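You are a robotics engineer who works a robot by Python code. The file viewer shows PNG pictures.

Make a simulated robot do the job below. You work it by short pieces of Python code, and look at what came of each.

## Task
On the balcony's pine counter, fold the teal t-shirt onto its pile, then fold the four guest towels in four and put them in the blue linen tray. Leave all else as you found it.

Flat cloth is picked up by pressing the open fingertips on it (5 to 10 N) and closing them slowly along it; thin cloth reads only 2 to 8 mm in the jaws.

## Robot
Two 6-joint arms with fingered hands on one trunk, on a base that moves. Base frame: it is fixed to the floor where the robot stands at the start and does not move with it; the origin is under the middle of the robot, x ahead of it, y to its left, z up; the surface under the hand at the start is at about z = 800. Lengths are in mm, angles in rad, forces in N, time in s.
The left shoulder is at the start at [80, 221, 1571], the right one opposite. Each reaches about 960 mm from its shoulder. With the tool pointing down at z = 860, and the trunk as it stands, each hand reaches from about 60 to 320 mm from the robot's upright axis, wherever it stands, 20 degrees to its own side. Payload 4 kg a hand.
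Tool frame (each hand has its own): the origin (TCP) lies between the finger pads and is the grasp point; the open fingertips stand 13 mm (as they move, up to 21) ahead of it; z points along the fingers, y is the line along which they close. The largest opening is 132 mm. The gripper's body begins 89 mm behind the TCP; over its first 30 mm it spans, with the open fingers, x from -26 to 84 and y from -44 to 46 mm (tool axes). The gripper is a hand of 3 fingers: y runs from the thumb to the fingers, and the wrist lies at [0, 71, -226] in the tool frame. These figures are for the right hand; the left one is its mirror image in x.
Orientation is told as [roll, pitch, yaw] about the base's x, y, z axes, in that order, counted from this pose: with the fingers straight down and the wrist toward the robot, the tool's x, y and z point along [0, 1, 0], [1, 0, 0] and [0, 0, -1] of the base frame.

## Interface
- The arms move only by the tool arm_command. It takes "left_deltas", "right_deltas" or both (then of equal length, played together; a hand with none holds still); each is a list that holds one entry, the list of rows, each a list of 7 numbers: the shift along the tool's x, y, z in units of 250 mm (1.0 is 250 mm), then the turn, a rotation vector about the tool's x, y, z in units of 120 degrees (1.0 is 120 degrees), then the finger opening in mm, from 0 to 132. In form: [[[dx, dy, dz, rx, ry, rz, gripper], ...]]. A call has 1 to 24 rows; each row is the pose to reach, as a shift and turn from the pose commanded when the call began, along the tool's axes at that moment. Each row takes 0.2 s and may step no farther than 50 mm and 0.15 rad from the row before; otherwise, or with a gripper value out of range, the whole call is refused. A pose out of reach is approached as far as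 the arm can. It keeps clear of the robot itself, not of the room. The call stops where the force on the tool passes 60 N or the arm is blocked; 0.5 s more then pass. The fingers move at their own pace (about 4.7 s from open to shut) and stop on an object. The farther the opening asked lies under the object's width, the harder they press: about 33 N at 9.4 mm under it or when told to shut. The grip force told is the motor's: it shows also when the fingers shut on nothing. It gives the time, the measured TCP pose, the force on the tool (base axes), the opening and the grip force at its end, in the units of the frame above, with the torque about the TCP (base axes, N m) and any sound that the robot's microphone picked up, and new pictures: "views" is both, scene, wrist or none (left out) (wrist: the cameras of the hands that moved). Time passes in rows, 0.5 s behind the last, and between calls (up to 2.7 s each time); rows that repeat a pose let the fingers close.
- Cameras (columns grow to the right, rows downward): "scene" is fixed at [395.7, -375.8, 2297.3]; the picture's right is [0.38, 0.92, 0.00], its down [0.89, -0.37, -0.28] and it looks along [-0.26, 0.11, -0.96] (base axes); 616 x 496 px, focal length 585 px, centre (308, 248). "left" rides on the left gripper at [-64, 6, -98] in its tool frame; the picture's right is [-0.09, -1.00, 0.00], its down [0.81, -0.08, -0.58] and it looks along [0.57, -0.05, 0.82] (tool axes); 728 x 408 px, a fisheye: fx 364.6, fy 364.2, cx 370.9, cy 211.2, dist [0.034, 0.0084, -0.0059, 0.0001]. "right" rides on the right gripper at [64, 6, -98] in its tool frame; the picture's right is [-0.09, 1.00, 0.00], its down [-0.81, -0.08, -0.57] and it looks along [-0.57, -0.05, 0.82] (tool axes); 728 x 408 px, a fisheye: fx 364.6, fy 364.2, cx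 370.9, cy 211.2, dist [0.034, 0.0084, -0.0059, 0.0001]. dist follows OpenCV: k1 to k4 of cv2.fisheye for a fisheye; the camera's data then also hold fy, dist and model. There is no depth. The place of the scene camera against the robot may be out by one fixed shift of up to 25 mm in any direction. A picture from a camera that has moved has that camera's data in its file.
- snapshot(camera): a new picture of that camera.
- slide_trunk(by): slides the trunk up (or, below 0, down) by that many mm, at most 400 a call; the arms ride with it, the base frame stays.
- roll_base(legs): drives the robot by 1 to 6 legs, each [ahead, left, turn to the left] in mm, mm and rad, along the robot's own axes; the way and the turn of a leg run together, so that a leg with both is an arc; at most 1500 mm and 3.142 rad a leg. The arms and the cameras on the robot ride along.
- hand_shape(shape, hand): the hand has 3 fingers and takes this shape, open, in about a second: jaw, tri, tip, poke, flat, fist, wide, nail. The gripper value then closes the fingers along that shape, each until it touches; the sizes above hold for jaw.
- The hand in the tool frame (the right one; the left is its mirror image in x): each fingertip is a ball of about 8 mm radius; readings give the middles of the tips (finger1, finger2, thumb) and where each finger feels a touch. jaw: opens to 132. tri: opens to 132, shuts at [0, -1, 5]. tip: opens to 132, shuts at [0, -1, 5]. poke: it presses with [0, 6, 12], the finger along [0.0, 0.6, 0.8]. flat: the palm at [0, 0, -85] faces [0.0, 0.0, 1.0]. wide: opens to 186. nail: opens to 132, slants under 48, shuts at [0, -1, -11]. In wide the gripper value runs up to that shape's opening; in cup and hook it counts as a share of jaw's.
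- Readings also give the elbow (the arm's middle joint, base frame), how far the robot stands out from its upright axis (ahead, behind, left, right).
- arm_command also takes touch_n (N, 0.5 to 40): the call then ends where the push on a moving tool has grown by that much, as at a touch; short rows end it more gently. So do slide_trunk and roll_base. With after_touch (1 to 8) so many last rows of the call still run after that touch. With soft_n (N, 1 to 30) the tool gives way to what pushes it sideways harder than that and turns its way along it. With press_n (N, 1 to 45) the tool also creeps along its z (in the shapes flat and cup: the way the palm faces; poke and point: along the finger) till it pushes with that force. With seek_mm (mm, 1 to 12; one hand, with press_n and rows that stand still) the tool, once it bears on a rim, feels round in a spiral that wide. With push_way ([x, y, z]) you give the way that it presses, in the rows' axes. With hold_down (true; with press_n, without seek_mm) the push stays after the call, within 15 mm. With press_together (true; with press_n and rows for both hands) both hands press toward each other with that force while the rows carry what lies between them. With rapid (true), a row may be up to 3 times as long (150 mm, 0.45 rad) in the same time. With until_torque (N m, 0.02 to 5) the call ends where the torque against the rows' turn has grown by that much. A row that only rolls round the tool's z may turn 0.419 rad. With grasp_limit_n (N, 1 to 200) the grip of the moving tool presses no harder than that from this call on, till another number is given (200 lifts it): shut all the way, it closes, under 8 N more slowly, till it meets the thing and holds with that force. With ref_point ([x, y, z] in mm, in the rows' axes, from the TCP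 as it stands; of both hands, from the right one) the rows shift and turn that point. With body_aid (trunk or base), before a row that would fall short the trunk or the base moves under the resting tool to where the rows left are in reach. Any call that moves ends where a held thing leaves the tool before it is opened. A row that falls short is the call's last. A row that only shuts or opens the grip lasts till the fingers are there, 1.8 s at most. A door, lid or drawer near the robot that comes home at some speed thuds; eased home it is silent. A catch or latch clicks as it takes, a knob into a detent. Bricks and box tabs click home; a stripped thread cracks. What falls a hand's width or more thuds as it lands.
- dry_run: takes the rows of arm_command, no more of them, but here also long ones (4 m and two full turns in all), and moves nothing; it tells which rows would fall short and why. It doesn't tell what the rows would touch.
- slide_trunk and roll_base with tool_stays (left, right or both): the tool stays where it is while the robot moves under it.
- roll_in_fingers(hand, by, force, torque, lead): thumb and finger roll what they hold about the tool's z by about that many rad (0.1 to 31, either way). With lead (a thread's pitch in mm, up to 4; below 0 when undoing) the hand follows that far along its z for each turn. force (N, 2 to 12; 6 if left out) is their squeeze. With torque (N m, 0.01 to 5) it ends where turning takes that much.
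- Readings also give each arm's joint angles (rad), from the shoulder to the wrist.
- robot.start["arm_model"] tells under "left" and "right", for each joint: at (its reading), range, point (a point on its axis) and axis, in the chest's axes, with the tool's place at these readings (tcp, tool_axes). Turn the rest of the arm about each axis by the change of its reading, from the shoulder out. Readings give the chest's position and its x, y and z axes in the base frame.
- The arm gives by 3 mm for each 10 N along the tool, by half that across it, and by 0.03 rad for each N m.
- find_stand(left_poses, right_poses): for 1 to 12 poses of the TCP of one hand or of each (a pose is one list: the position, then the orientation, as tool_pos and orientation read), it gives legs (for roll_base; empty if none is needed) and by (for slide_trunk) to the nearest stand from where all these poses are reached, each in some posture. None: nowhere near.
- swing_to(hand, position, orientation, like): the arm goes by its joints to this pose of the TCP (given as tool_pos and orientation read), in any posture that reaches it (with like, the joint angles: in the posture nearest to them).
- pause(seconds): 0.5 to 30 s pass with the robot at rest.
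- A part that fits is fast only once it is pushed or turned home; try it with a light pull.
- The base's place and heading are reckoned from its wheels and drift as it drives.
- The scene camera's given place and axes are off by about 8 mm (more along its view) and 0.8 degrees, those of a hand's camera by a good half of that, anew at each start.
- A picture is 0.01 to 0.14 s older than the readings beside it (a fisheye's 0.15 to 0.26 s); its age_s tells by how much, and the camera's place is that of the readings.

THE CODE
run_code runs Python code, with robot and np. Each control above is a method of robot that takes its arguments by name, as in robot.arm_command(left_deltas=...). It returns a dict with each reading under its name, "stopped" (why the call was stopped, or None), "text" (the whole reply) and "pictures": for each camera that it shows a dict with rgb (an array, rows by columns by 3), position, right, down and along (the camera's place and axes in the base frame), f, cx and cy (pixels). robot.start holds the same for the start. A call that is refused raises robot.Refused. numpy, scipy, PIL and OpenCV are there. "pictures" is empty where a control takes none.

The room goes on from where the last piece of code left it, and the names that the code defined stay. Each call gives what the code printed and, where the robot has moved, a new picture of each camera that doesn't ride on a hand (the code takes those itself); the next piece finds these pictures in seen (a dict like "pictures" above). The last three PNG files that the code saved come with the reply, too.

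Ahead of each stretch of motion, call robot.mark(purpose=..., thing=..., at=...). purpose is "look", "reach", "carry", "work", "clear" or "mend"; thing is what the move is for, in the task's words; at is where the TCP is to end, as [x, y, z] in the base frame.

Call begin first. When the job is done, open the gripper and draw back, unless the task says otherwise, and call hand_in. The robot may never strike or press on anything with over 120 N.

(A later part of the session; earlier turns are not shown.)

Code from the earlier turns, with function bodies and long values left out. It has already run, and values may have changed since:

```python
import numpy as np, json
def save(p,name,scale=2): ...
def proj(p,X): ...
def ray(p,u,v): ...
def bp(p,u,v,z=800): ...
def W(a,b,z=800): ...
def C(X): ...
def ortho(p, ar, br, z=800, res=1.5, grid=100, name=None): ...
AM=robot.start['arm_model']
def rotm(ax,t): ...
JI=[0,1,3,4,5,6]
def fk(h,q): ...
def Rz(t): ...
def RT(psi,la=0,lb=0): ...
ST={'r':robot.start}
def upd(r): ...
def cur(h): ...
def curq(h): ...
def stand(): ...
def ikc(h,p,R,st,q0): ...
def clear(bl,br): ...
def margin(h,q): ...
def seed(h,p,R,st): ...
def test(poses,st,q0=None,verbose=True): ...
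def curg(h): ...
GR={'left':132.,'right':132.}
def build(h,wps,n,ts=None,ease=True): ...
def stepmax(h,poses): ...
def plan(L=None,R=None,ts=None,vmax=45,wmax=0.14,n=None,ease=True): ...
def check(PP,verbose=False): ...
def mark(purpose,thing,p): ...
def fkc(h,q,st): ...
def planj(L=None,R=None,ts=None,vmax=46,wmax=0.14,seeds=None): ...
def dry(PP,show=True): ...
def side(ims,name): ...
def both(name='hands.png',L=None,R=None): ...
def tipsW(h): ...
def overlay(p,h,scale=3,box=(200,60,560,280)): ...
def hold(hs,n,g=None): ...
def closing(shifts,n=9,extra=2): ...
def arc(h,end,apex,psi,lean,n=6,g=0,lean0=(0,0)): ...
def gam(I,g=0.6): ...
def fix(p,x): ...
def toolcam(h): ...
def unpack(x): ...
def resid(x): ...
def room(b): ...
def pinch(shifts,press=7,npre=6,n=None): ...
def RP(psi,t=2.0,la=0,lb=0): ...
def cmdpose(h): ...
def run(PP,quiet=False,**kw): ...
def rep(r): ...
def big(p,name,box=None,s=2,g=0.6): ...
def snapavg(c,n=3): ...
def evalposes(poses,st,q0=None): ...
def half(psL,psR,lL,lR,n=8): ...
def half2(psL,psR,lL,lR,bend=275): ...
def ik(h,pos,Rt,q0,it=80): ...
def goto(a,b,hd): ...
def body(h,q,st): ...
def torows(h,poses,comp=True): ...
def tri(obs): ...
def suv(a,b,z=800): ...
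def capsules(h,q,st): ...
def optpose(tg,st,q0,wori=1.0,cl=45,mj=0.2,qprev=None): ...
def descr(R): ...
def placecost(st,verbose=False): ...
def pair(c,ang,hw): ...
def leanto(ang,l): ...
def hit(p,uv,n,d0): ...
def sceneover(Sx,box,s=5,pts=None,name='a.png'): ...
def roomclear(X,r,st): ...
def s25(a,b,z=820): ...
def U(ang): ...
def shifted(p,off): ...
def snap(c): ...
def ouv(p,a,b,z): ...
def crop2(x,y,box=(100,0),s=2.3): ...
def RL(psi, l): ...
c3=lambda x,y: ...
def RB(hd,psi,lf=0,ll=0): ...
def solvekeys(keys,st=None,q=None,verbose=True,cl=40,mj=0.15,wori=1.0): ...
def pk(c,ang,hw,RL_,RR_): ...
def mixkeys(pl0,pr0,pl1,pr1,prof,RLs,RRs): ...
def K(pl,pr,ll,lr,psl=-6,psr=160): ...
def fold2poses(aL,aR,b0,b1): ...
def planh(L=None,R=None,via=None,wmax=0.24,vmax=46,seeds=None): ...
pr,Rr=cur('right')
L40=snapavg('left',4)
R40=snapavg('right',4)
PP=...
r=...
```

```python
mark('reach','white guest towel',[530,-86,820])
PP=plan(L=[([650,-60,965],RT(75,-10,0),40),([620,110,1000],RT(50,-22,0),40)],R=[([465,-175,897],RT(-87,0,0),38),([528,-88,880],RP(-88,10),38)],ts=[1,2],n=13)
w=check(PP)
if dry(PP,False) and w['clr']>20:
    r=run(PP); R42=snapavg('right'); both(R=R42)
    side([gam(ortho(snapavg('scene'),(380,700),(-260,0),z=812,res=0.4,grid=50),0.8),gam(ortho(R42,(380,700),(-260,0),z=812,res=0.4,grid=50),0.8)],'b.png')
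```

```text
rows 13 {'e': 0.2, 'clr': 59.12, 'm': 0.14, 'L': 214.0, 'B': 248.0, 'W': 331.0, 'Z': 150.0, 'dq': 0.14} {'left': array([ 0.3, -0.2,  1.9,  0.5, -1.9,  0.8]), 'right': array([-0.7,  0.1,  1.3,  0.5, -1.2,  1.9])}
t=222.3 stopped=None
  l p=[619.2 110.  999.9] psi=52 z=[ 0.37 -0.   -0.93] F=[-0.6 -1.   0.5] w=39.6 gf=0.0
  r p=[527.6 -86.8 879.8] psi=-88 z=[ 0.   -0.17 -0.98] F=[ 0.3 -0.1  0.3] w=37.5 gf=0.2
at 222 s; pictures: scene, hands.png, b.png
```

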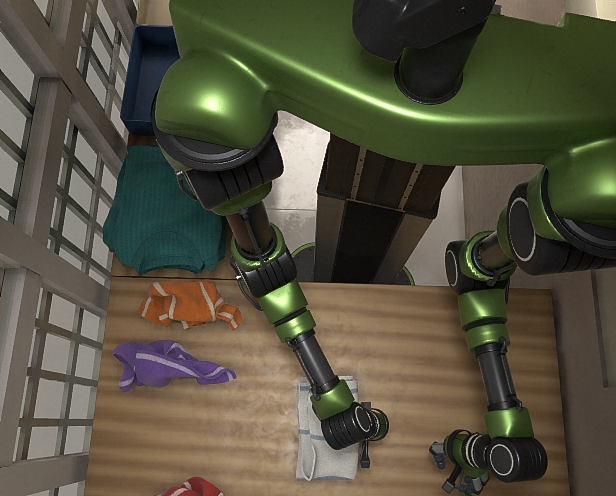

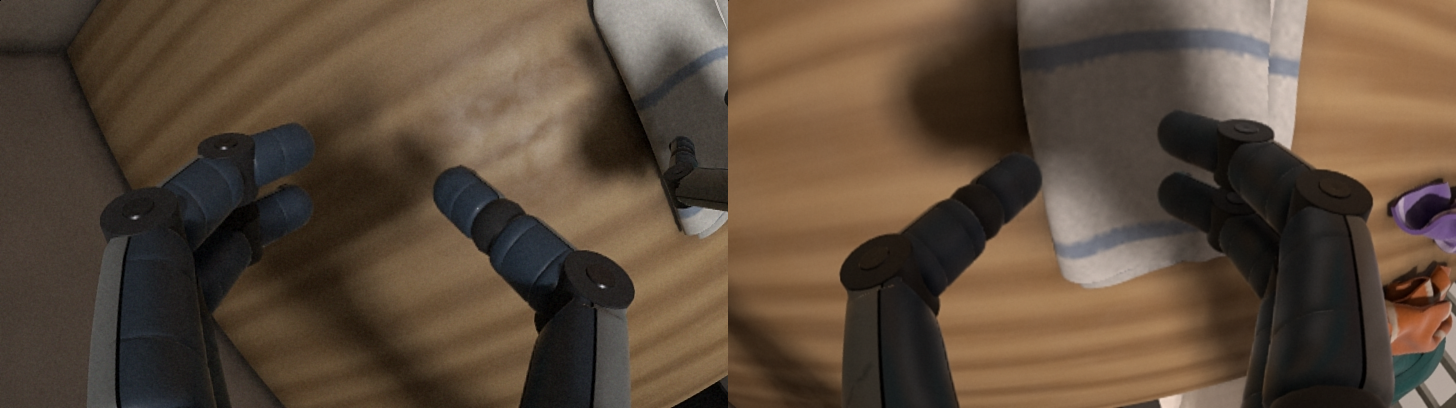

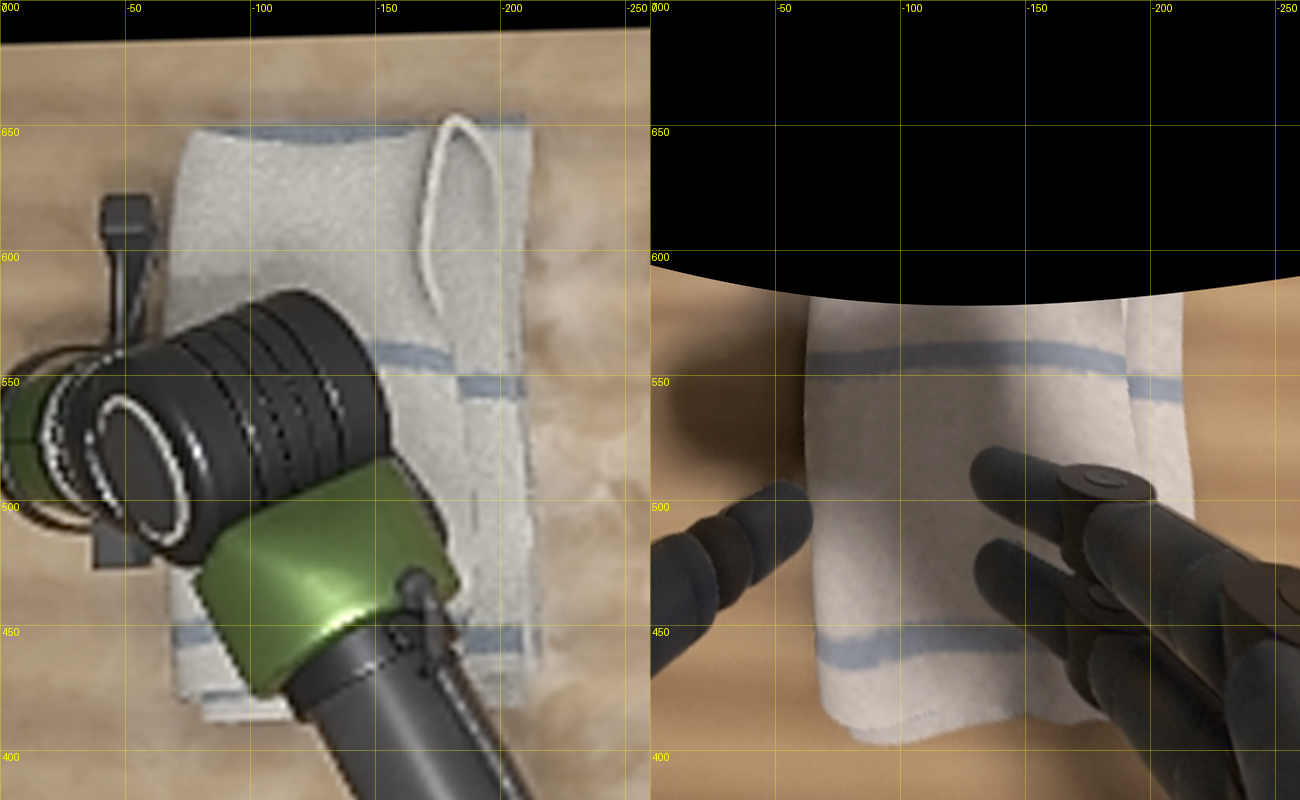

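```python
PP=plan(R=[([533,-80,827],RP(-90,11),38)],vmax=20); r=run(PP)
r=pinch({'right':(0,-6)},npre=5); Ra=snap('right')
if ST['r']['right_grip_width']>13:
    mark('carry','white guest towel',[-365,-560,830])
    PP=plan(R=[([533,-105,900],RT(-90,0,8),0),([525,-150,1045],RT(-85,-8,30),0)],n=12); w=check(PP)
    if dry(PP,False): r=run(PP)
both(L=Ra)
```

```text
t=223.7 stopped=None
  l p=[619.6 110.2 999.5] psi=52 z=[ 0.37 -0.   -0.93] F=[-0.8 -1.4  0.3] w=39.6 gf=0.0
  r p=[532.3 -80.5 827.2] psi=-90 z=[-0.   -0.19 -0.98] F=[ 0.4 -0.1  1. ] w=37.5 gf=0.0 
t=227.6 stopped=None
  l p=[619.3 110.4 999.6] psi=52 z=[ 0.38 -0.   -0.93] F=[-0.6 -1.6  0.6] w=39.6 gf=0.0
  r p=[533.3 -87.5 821.5] psi=-90 z=[-0.   -0.19 -0.98] F=[-0.4  1.1  6.5] w=17.4 gf=32.6 
rows 12 {'e': 0.17, 'clr': 95.95, 'm': 0.29, 'L': 213.0, 'B': 321.0, 'W': 342.0, 'Z': 97.0, 'dq': 0.11} {'right': array([-0.8, -0. ,  1.9,  0.1, -1.7,  2.1])}
t=230.6 stopped=None
  l p=[619.5 110.2 999.6] psi=52 z=[ 0.38 -0.   -0.93] F=[-0.6 -1.5  0.3] w=39.6 gf=0.1
  r p=[ 523.7 -150.4 1044.5] psi=-86 z=[ 0.14 -0.49 -0.86] F=[-0.2 -0.4  0.2] w=13.8 gf=32.7
at 231 s; pictures: scene, hands.png
```

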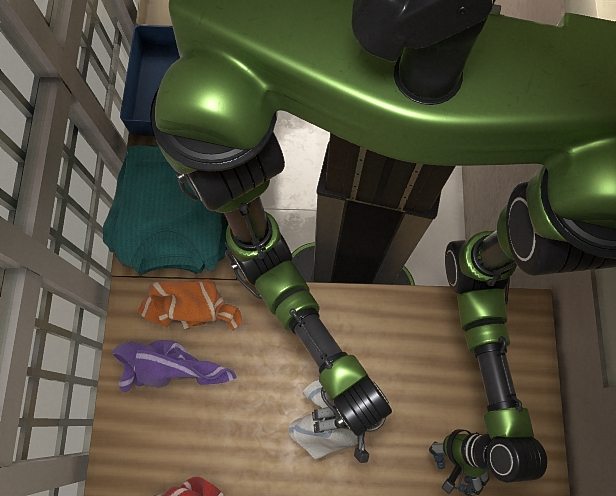

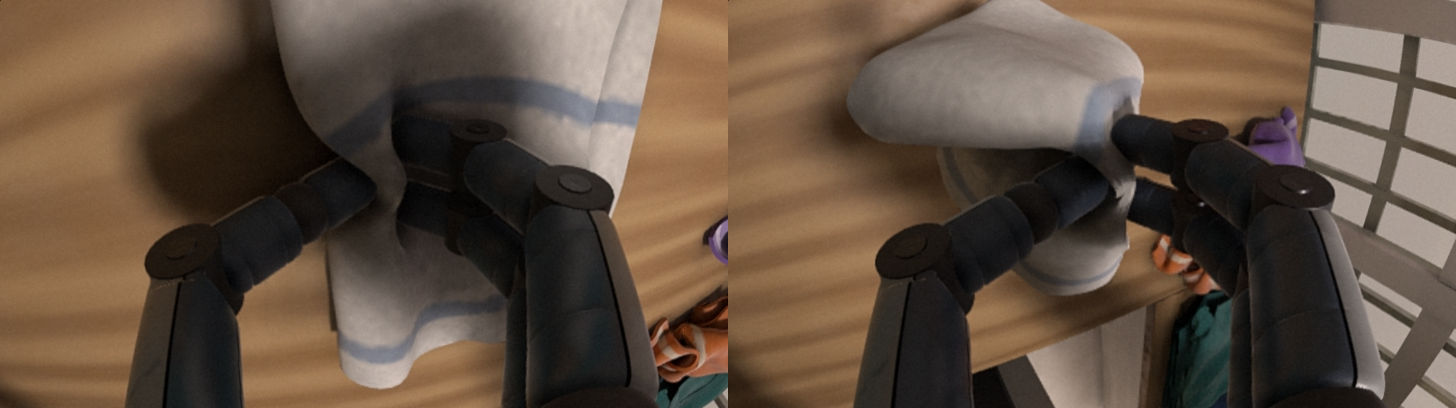

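```python
R43=snapavg('right'); L43=snapavg('left'); S43=snapavg('scene')
big(R43,'a.png',(80,0,560,330),2.8,0.7)
side([big(S43,None,(270,350,410,490),5,0.8),big(L43,None,(500,0,728,300),2.4,0.7)],'b.png')
```

```text
at 234 s; pictures: a.png, b.png
```

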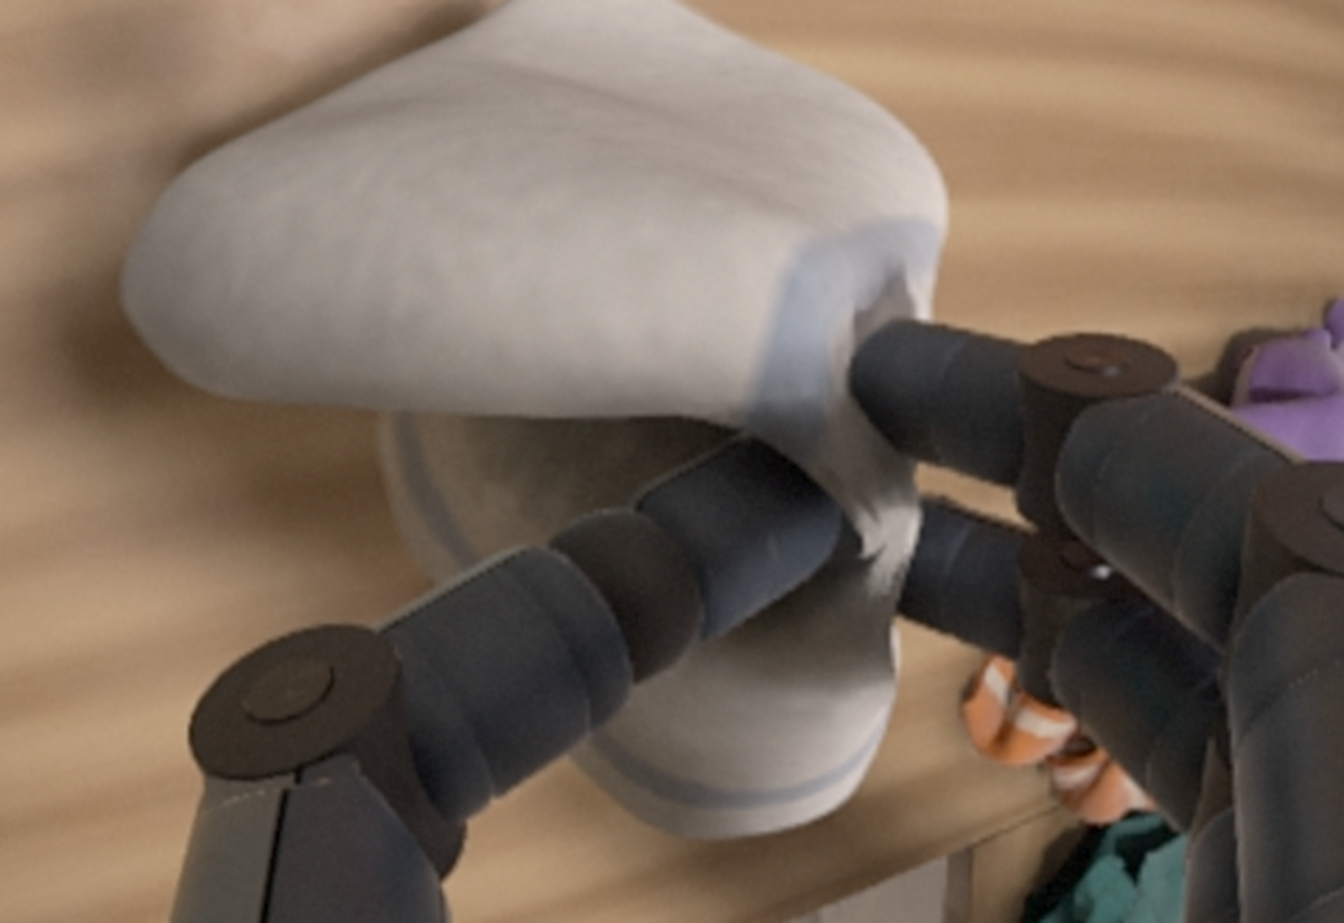

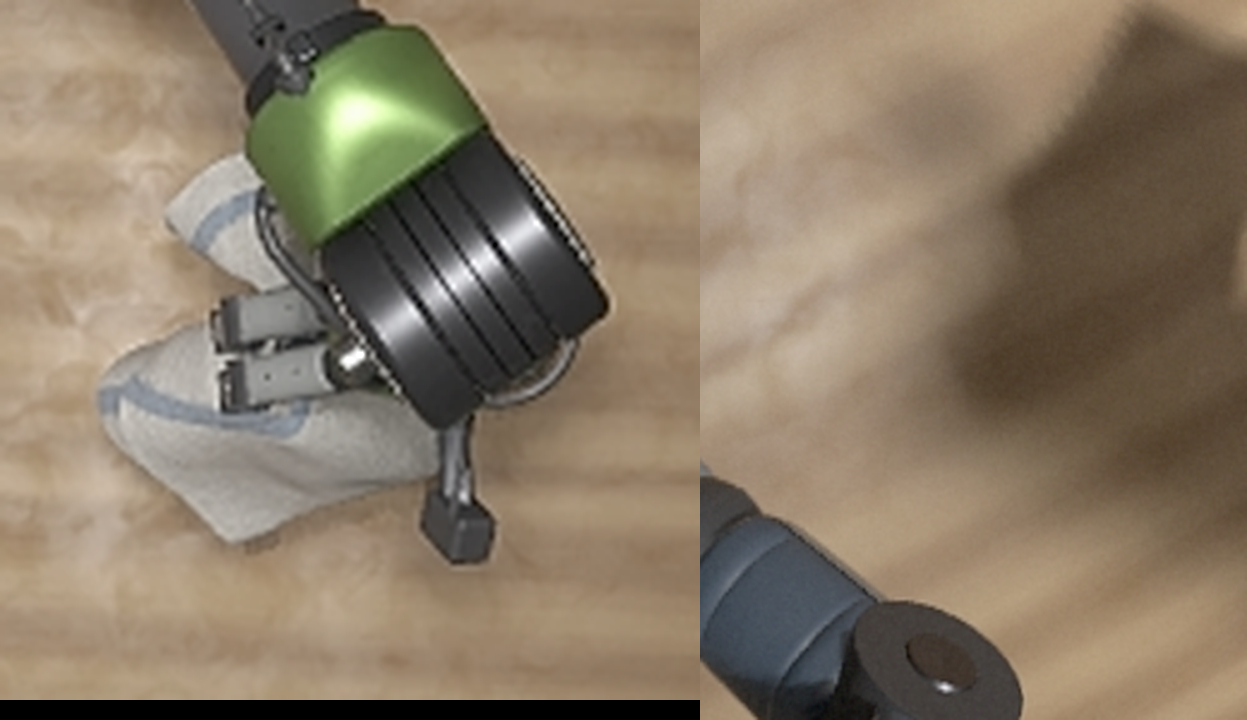

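```python
mark('mend','white guest towel',[533,-30,835])
PP=plan(R=[([530,-225,1005],RT(-88,-5,25),0),([533,-160,935],RT(-90,0,28),0),([533,-90,868],RT(-90,0,33),0),([533,-25,836],RT(-90,0,35),0)],ts=[85,180,277,350],n=18); w=check(PP)
if dry(PP,False) and w['clr']>15:
    r=run(PP); R44=snapavg('right'); both(R=R44)
    gam(ortho(snapavg('scene'),(380,700),(-260,60),z=812,res=0.4,grid=50),0.8).save('b.png')
```

```text
rows 18 {'e': 0.29, 'clr': -34.19, 'm': 0.3, 'L': 213.0, 'B': 321.0, 'W': 341.0, 'Z': 87.0, 'dq': 0.18} {'right': array([-1. ,  0.5,  0.4,  0.1, -0.9,  2.3])}
dry: right hand would fall short: row 17, 18 (row 17: the arm would meet the other arm; short by 6.0 mm and 0.0 rad; the last pose is in reach with the trunk moved by -150.0 mm; with body_aid the robot looks for a place from which the rows are in reach)
right fingertips at the last pose, as now bent (base frame): [[482.0, -258.0, 839.0], [460.0, -249.0, 840.0], [479.0, -237.0, 833.0]]
at 234 s; pictures: scene
```

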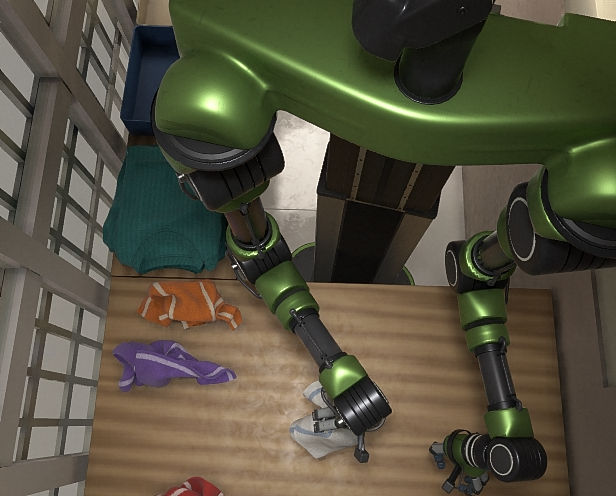

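```python
PP=plan(R=[([530,-275,1005],RT(-88,-5,25),0),([533,-215,935],RT(-90,0,26),0),([533,-150,868],RT(-90,0,28),0),([533,-90,836],RT(-90,0,28),0)],ts=[130,222,315,383],n=18); w=check(PP)
if dry(PP,False) and w['clr']>15:
    r=run(PP); R44=snapavg('right'); both(R=R44)
    gam(ortho(snapavg('scene'),(380,700),(-320,0),z=812,res=0.4,grid=50),0.8).save('b.png')
```

```text
rows 18 {'e': 0.22, 'clr': 51.17, 'm': 0.29, 'L': 213.0, 'B': 321.0, 'W': 339.0, 'Z': 95.0, 'dq': 0.11} {'right': array([-0.9,  0.2,  1. ,  0.2, -1.1,  2.1])}
t=238.5 stopped=None
  l p=[619.7 110.4 999.5] psi=52 z=[ 0.37 -0.   -0.93] F=[-0.8 -1.2  0.2] w=39.6 gf=0.1
  r p=[533.2 -91.8 836. ] psi=-90 z=[-0.   -0.48 -0.88] F=[-0.2 -1.2  2. ] w=13.2 gf=33.7
at 239 s; pictures: scene, hands.png, b.png
```

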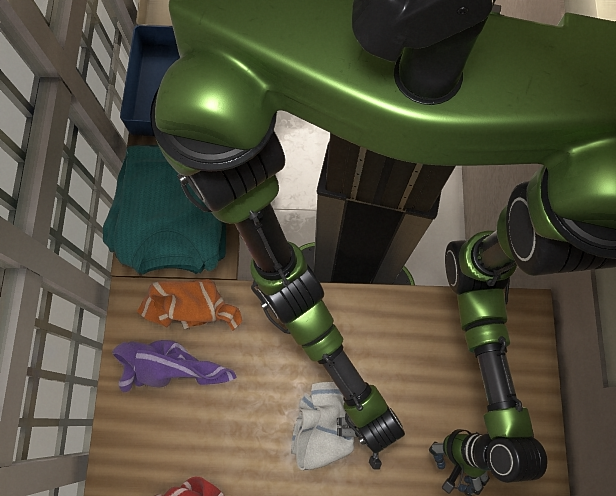

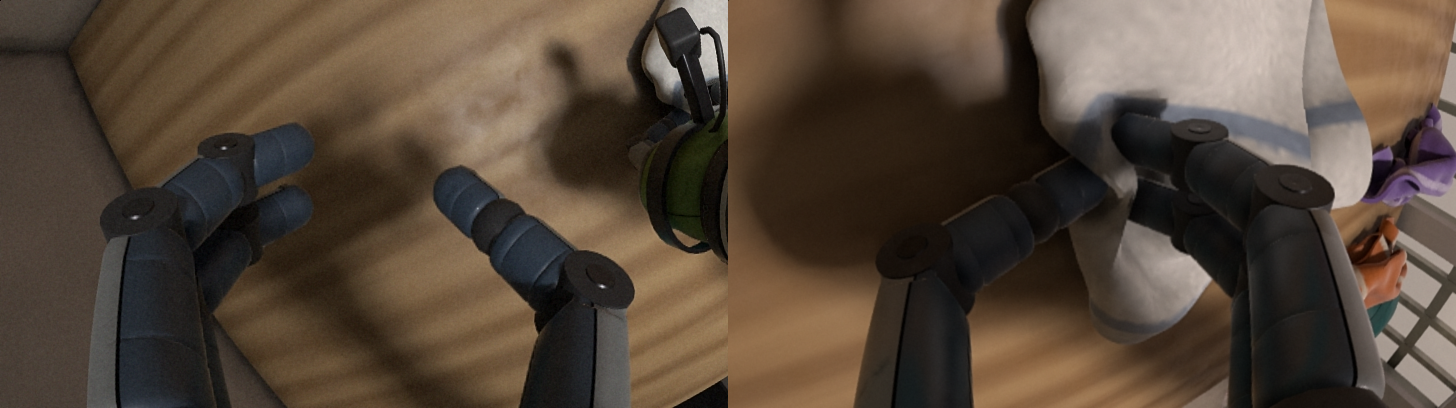

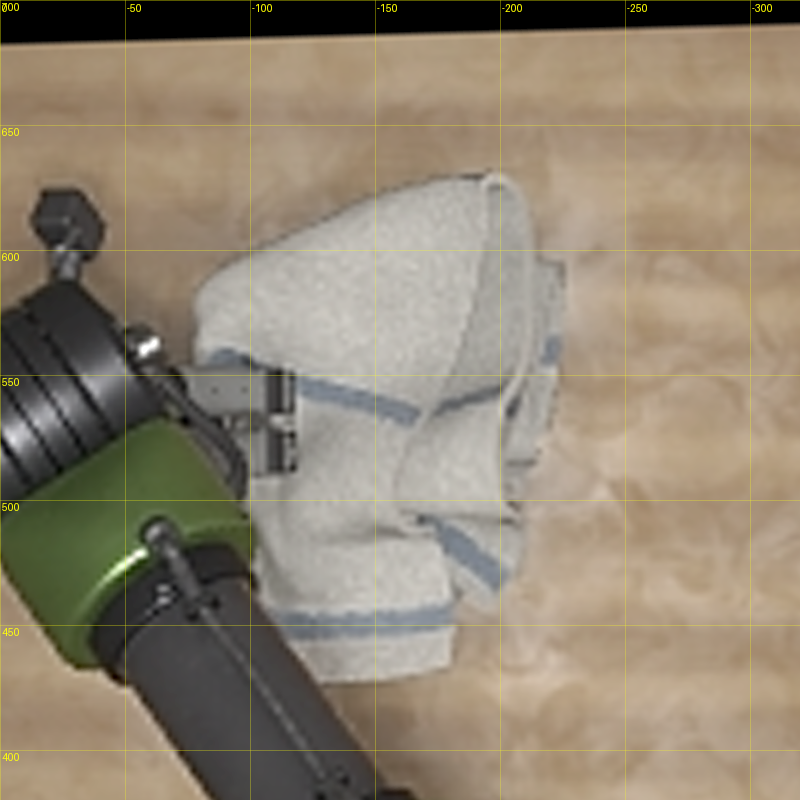

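```python
import inspect
print(stand(), cur('left')[0], cur('right')[0], descr(cur('right')[1]), GR)
p=snap('scene')
I=ortho(p,(-600,900),(-750,450),800,1.5,100)
print(type(I))
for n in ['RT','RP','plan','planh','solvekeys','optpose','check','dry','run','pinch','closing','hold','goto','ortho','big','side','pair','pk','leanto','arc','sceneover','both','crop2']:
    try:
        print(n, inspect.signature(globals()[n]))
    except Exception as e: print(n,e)
```

```text
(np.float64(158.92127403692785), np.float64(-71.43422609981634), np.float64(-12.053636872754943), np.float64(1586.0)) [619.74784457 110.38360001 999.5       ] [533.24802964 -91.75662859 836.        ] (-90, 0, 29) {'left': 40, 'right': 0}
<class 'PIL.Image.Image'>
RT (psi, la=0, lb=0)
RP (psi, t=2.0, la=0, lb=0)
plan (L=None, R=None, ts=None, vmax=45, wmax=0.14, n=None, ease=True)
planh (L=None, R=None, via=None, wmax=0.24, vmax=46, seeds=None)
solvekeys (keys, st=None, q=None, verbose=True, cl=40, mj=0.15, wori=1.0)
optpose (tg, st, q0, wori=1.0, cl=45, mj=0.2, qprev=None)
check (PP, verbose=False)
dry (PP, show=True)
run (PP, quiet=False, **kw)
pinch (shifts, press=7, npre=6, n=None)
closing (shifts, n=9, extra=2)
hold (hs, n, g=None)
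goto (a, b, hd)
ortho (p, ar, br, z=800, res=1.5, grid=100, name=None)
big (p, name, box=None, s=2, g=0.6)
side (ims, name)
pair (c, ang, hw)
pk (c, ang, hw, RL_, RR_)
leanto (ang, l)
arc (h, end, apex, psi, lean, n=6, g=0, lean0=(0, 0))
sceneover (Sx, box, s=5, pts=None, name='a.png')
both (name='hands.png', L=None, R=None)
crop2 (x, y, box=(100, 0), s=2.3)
at 239 s; pictures: none, as the robot has not moved
```

```python
I.save('o.png')
I2=ortho(p,(330,700),(-330,100),803,0.5,50); gam(I2,1.6).save('o2.png') if hasattr(gam(I2,1.6),'save') else None
both()
```

```text
at 239 s; pictures: o.png, o2.png, hands.png
```

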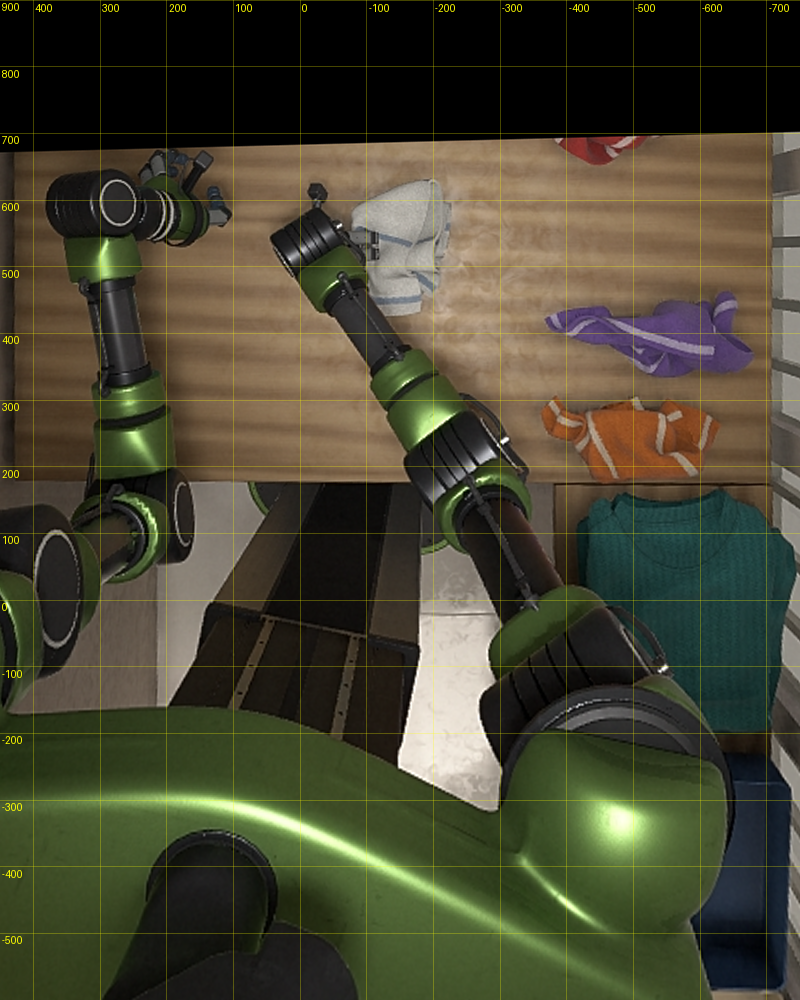

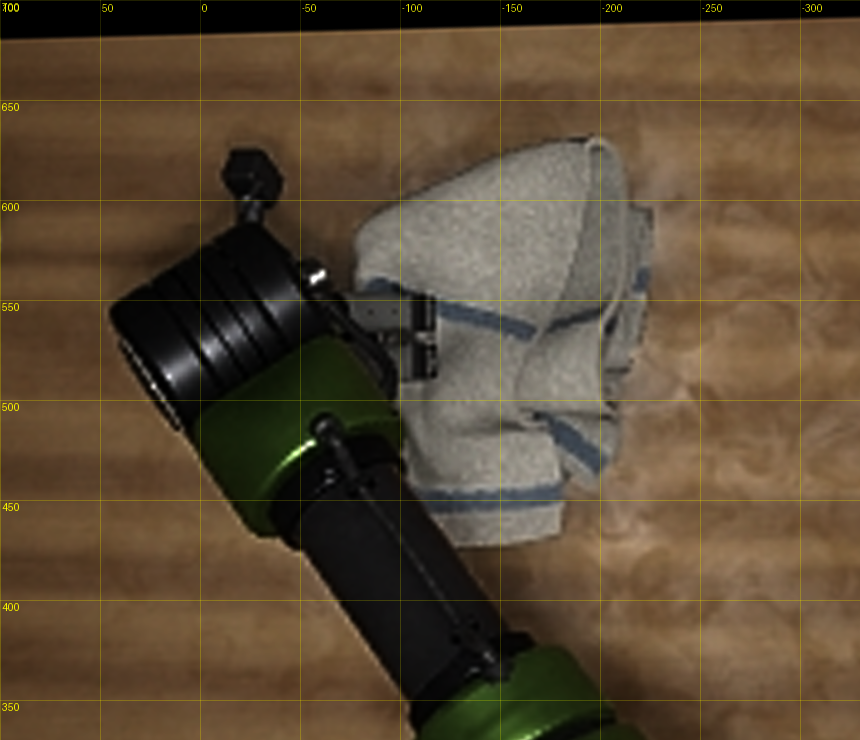

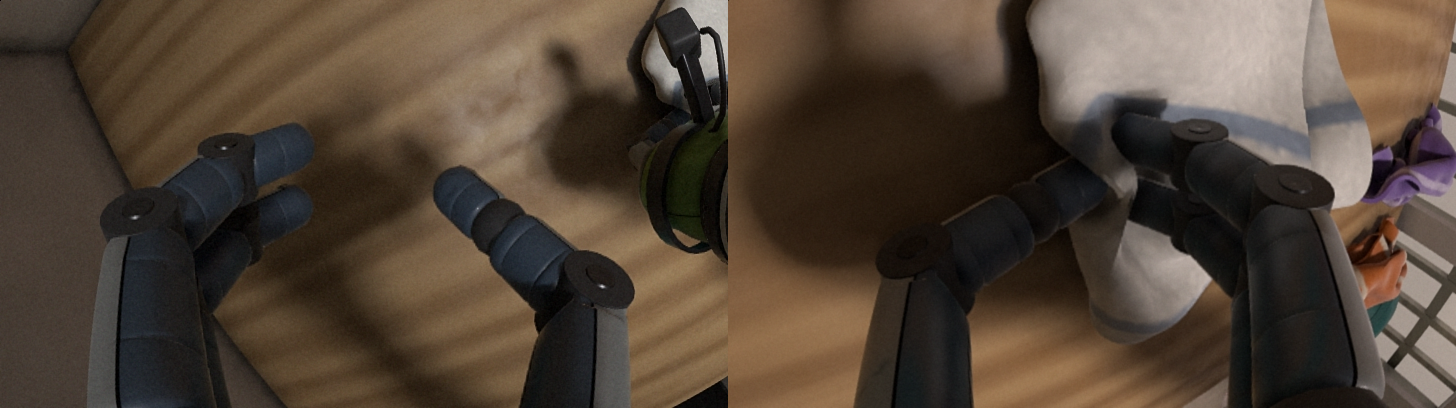

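```python
print(curq('left').round(2),curq('right').round(2))
print({h:np.round(AM[h]['range'],2).tolist() for h in AM}, JI)
```

```text
[ 0.33 -0.22  0.    1.95  0.52 -1.86  0.76] [-0.86  0.24  0.    0.95  0.18 -1.08  2.14]
{'left': [[-1.87, 1.87], [-1.15, 2.16], [0.0, 0.0], [0.03, 2.57], [-2.86, 2.86], [-2.01, 2.01], [-3.0, 3.0]], 'right': [[-1.87, 1.87], [-1.15, 2.16], [0.0, 0.0], [0.03, 2.57], [-2.86, 2.86], [-2.01, 2.01], [-3.0, 3.0]]} [0, 1, 3, 4, 5, 6]
at 239 s; pictures: none, as the robot has not moved
```

```python
S0=snapavg('scene',6)
ortho(S0,(400,660),(-260,-40),812,0.3,20).save('o.png')
pr=snapavg('right',3); big(pr,'a.png',None,2,0.7)
```

```text
at 239 s; pictures: o.png, a.png
```

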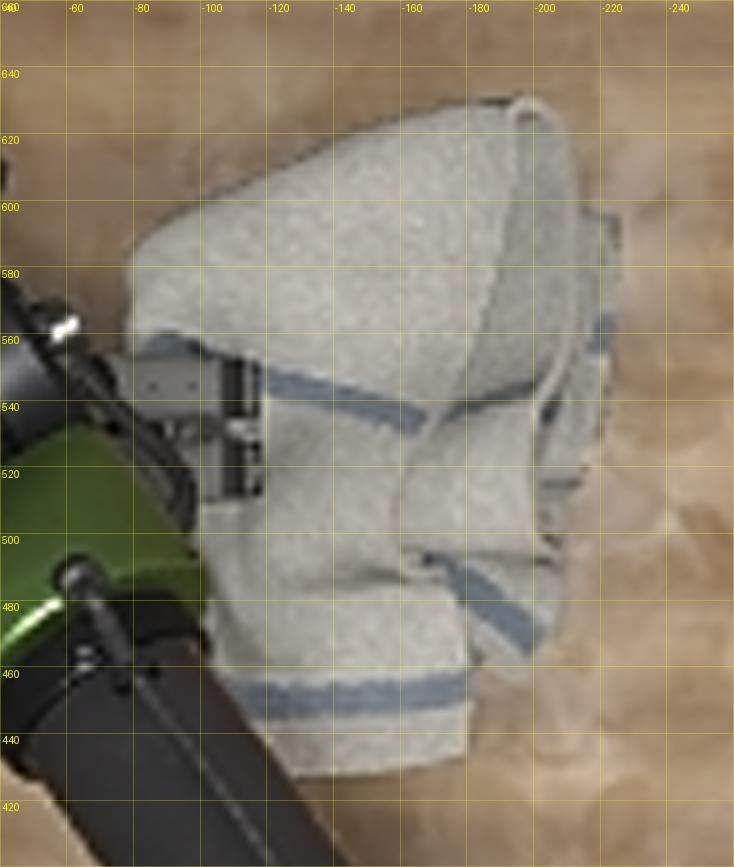

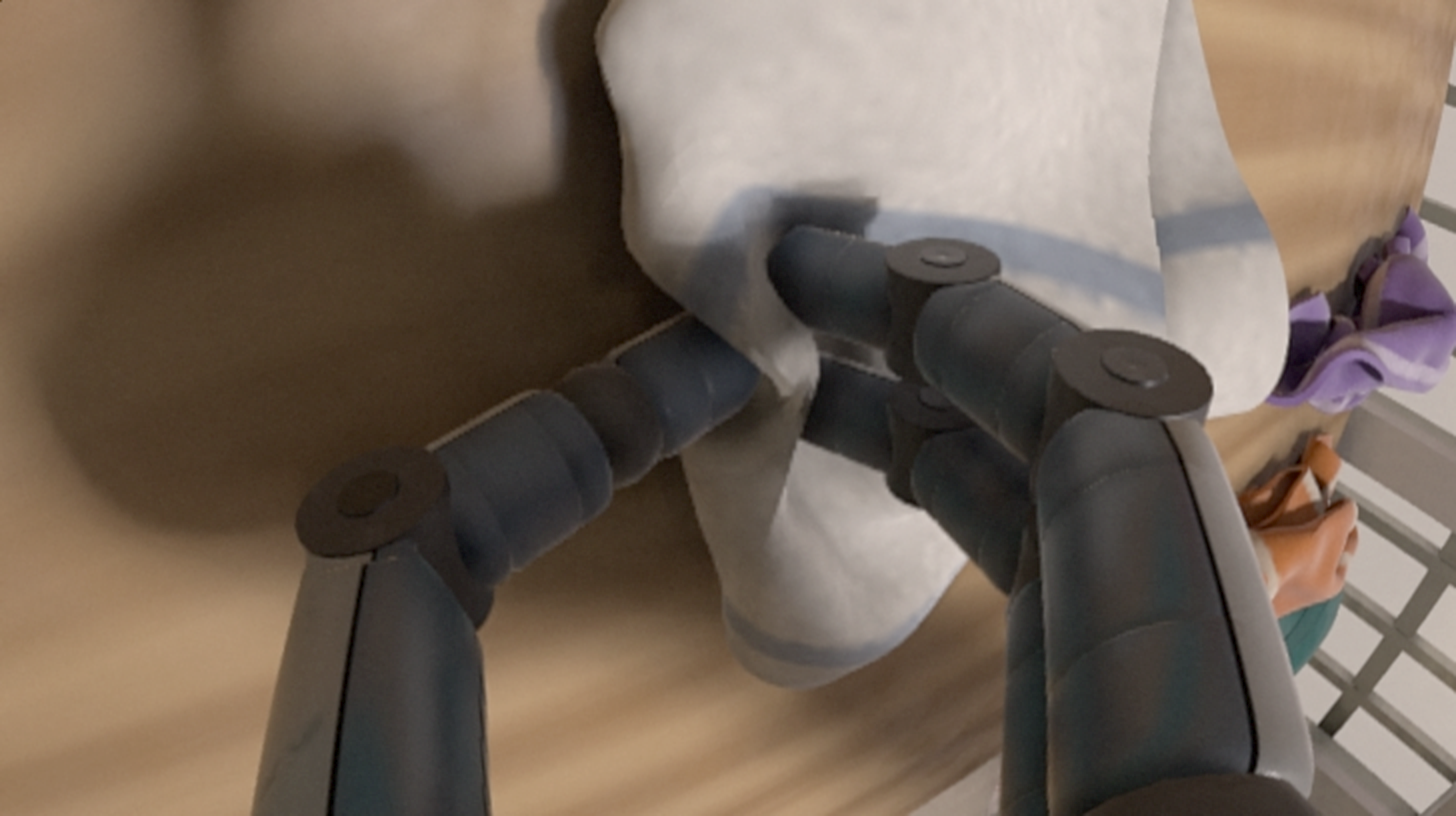

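```python
pR,RR=cur('right')
st=stand()
test([{'left':(np.array([385,-165,900.]),RT(0,-30,0)),'right':(np.array([500,-390,1010.]),RT(-40,-15,0))},
      {'left':(np.array([440,-165,835.]),RT(0,-35,0))},{'left':(np.array([440,-165,817.]),RT(0,-2,0))}],st,{'left':curq('left'),'right':curq('right')})
test([{'left':(np.array([385,-165,900.]),RT(0,-15,0))},{'left':(np.array([385,-165,900.]),RT(90,-10,0))},{'left':(np.array([465,-195,817.]),RT(90,0,0))},{'left':(np.array([465,-195,817.]),RT(50,0,0))}],st,{'left':curq('left'),'right':curq('right')})
```

```text
l [ 385 -165  900] e=0 q=[-1.2 -0.2  1.6  0.2 -1.5  1.4] m=0.52 {'L': 216, 'B': 546, 'W': 449, 'Z': 157} | r [ 500 -390 1010] e=65 q=[ 0.2 -0.1  1.9  0.3 -2.   0.4] m=0.00 {'L': 680, 'B': 395, 'W': 205, 'Z': 278} | clr 83
l [ 440 -165  835] e=0 q=[-1.1 -0.1  1.4  0.1 -1.3  1.3] m=0.74 {'L': 248, 'B': 497, 'W': 449, 'Z': 86}
l [ 440 -165  817] e=0 q=[-0.7  0.1  1.1  0.5 -1.6  0.8] m=0.40 {'L': 252, 'B': 411, 'W': 449, 'Z': 89}
l [ 385 -165  900] e=0 q=[-1.  -0.2  1.6  0.4 -1.6  1.2] m=0.37 {'L': 232, 'B': 519, 'W': 449, 'Z': 168}
l [ 385 -165  900] e=0 q=[-1.1 -0.4  1.8  0.1 -0.7  2.8] m=0.25 {'L': 158, 'B': 520, 'W': 470, 'Z': 170}
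l [ 465 -195  817] e=0 q=[-0.7 -0.1  1.3  0.6 -0.7  2.1] m=0.88 {'L': 252, 'B': 421, 'W': 440, 'Z': 89}
l [ 465 -195  817] e=0 q=[-0.7  0.   1.1  0.8 -1.2  1.4] m=0.85 {'L': 252, 'B': 403, 'W': 446, 'Z': 89}
at 239 s; pictures: none, as the robot has not moved
```

```python
pR,RR=cur('right'); pL,RL=cur('left')
RRt=RT(-70,-15,-5)
PP=plan(L=[(pL,RL,40),(pL+[-60,-30,-5],RT(40,-24,0),40),(np.array([380,-160,905.]),RT(0,-30,0),40)],
        R=[(pR+[0,3,2],RR,40),(pR+[0,10,110],RT(-85,-3,20),40),(np.array([480,-400,1010.]),RRt,40)],ts=np.array([4,8,18.]),ease=False)
# open at once
PP['right']=[(p,R,40) for p,R,g in PP['right']]
check(PP); dry(PP)
```

```text
rows 23 {'e': 36.28, 'clr': 5.57, 'm': 0.0, 'L': 141.0, 'B': 319.0, 'W': 155.0, 'Z': 94.0, 'dq': 0.16} {'left': array([-1.2, -0.2,  1.7,  0.2, -1.5,  1.4]), 'right': array([ 0.4, -0.2,  1.9,  0.7, -2. ,  0.8])}
dry: right hand would fall short: row 23 (row 23: joint 5 at its end (1 is at the shoulder); short by 41.0 mm and 0.035 rad; no clear posture reaches the last pose from here; it does with the base -71.0 mm ahead and -71.0 to the left; it does with the tool turned by [-0.192, -0.175, -0.052] rad about the base axes; with body_aid the robot looks for a place from which the rows are in reach)
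left fingertips at the last pose, as now bent (base frame): [[301.0, -323.0, 915.0], [311.0, -301.0, 915.0], [260.0, -292.0, 887.0]]
right fingertips at the last pose, as now bent (base frame): [[286.0, -575.0, 1009.0], [263.0, -574.0, 1002.0], [275.0, -556.0, 1010.0]]
at 239 s; pictures: scene
```

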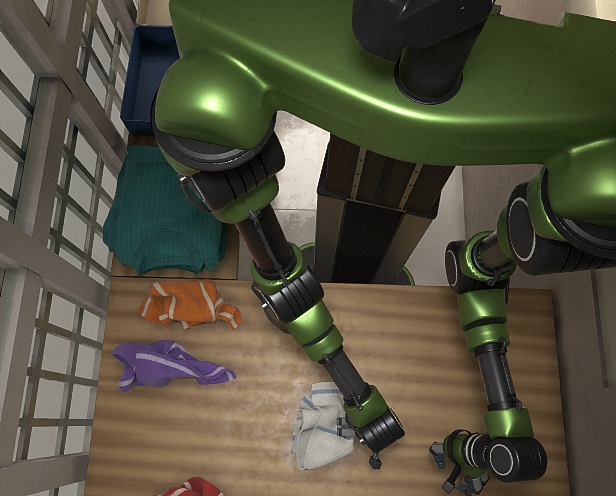

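```python
RRt=RT(-70,-30,-5)
PP=plan(L=[(pL,RL,40),(pL+[-30,0,0],RT(45,-24,0),40),(np.array([470,20,965.]),RT(22,-28,0),40),(np.array([380,-160,905.]),RT(0,-30,0),40)],
        R=[(pR+[0,3,2],RR,40),(pR+[0,5,100],RT(-85,-5,18),40),(np.array([515,-270,985.]),RT(-76,-20,4),40),(np.array([500,-410,990.]),RRt,40)],ts=np.array([3.5,7,12,18.]),ease=False)
PP['right']=[(p,R,40) for p,R,g in PP['right']]
w=check(PP)
if w['e']<2 and w['clr']>25 and dry(PP,False):
    mark('mend','white guest towel',[380,-160,905]); run(PP)
    S0=snapavg('scene',4); ortho(S0,(350,680),(-300,0),812,0.4,20).save('o.png'); pl=snapavg('left',3); big(pl,'a.png',None,2,0.7)
```

```text
rows 20 {'e': 0.22, 'clr': 48.6, 'm': 0.08, 'L': 122.0, 'B': 319.0, 'W': 146.0, 'Z': 94.0, 'dq': 0.2} {'left': array([-1.2, -0.2,  1.7,  0.2, -1.5,  1.4]), 'right': array([ 0.5, -0.2,  1.9,  0.7, -1.9,  0.5])}
t=244.0 stopped=None
  l p=[ 379.6 -160.6  906.1] psi=0 z=[ 0.5   0.   -0.87] F=[-1.1 -1.3  0.1] w=39.6 gf=0.1
  r p=[ 499.5 -410.9  989. ] psi=-71 z=[ 0.5   0.09 -0.86] F=[-0.1  0.6  0. ] w=40.5 gf=0.0
at 244 s; pictures: scene, o.png, a.png
```

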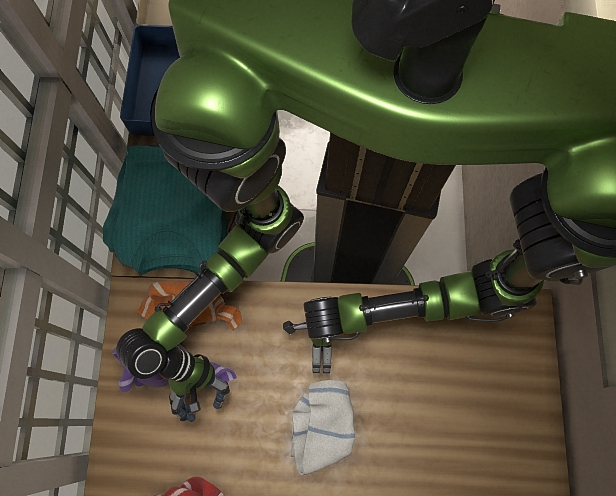

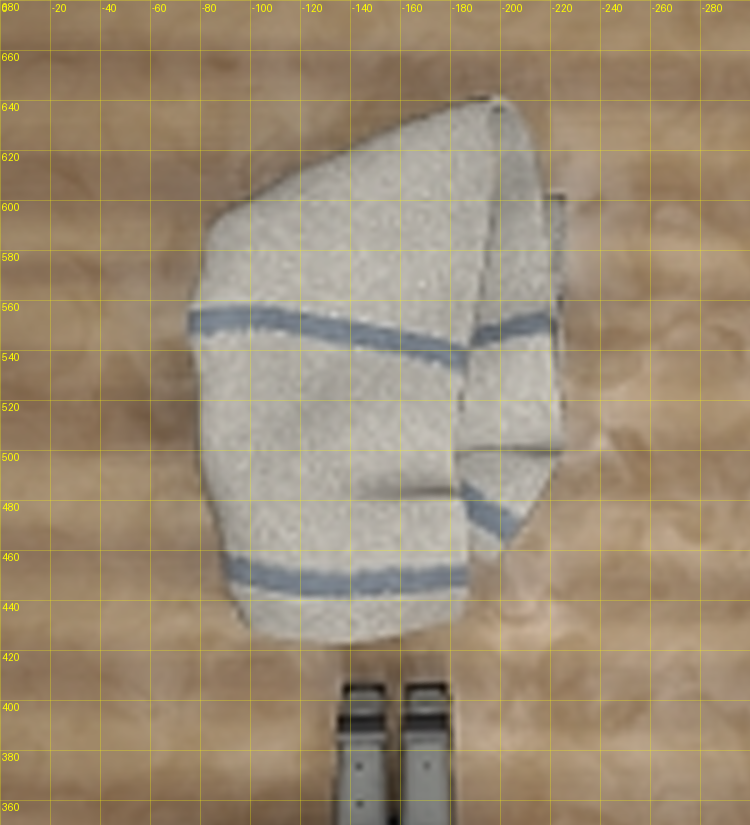

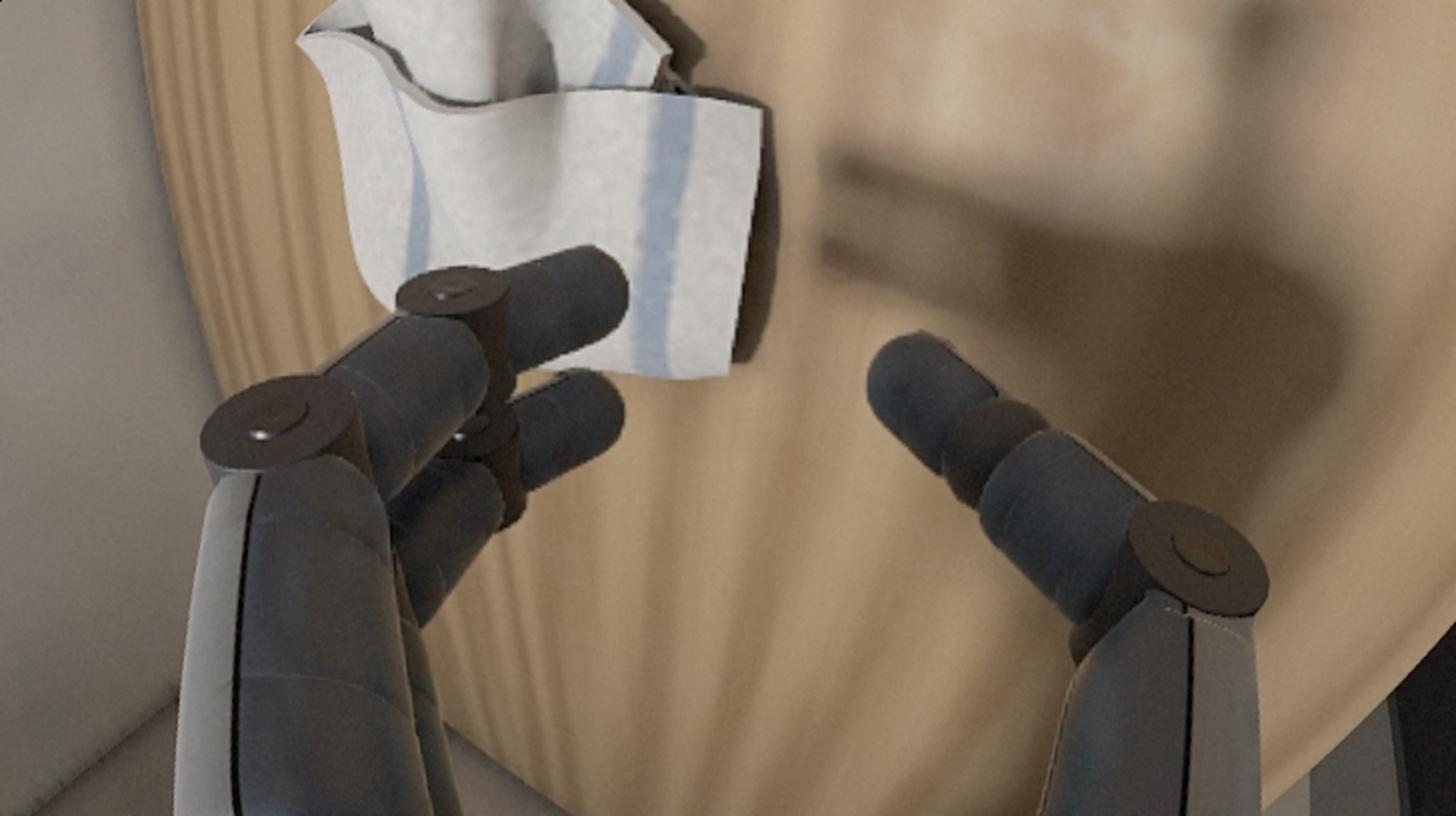

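```python
for nm,(a,b),uv in [('BL',(433,-186),(763,108)),('TL',(455,-196),(670,52)),('far',(640,-198),(298,40)),('stripeL',(449,-186),(672,93)),('crease near',(430,-98),(728,375))]:
    print(nm,tri([(S0,ouv(S0,a,b,812)),(pl,(uv[0]/2,uv[1]/2))]))
big(pl,'a.png',(260,0,420,200),5,0.5)
pr=snapavg('right',3); big(pr,'b.png',None,2,0.7)
```

```text
BL (array([ 432.4, -184.7,  808.3]), [1.4, 1.4])
TL (array([ 455.6, -196.5,  821.8]), [0.6, 0.6])
far (array([ 637.8, -195.4,  834.5]), [2.4, 2.4])
stripeL (array([ 449.9, -186.4,  827.8]), [0.4, 0.4])
crease near (array([430.1, -98. , 815.6]), [0.3, 0.3])
at 244 s; pictures: a.png, b.png
```

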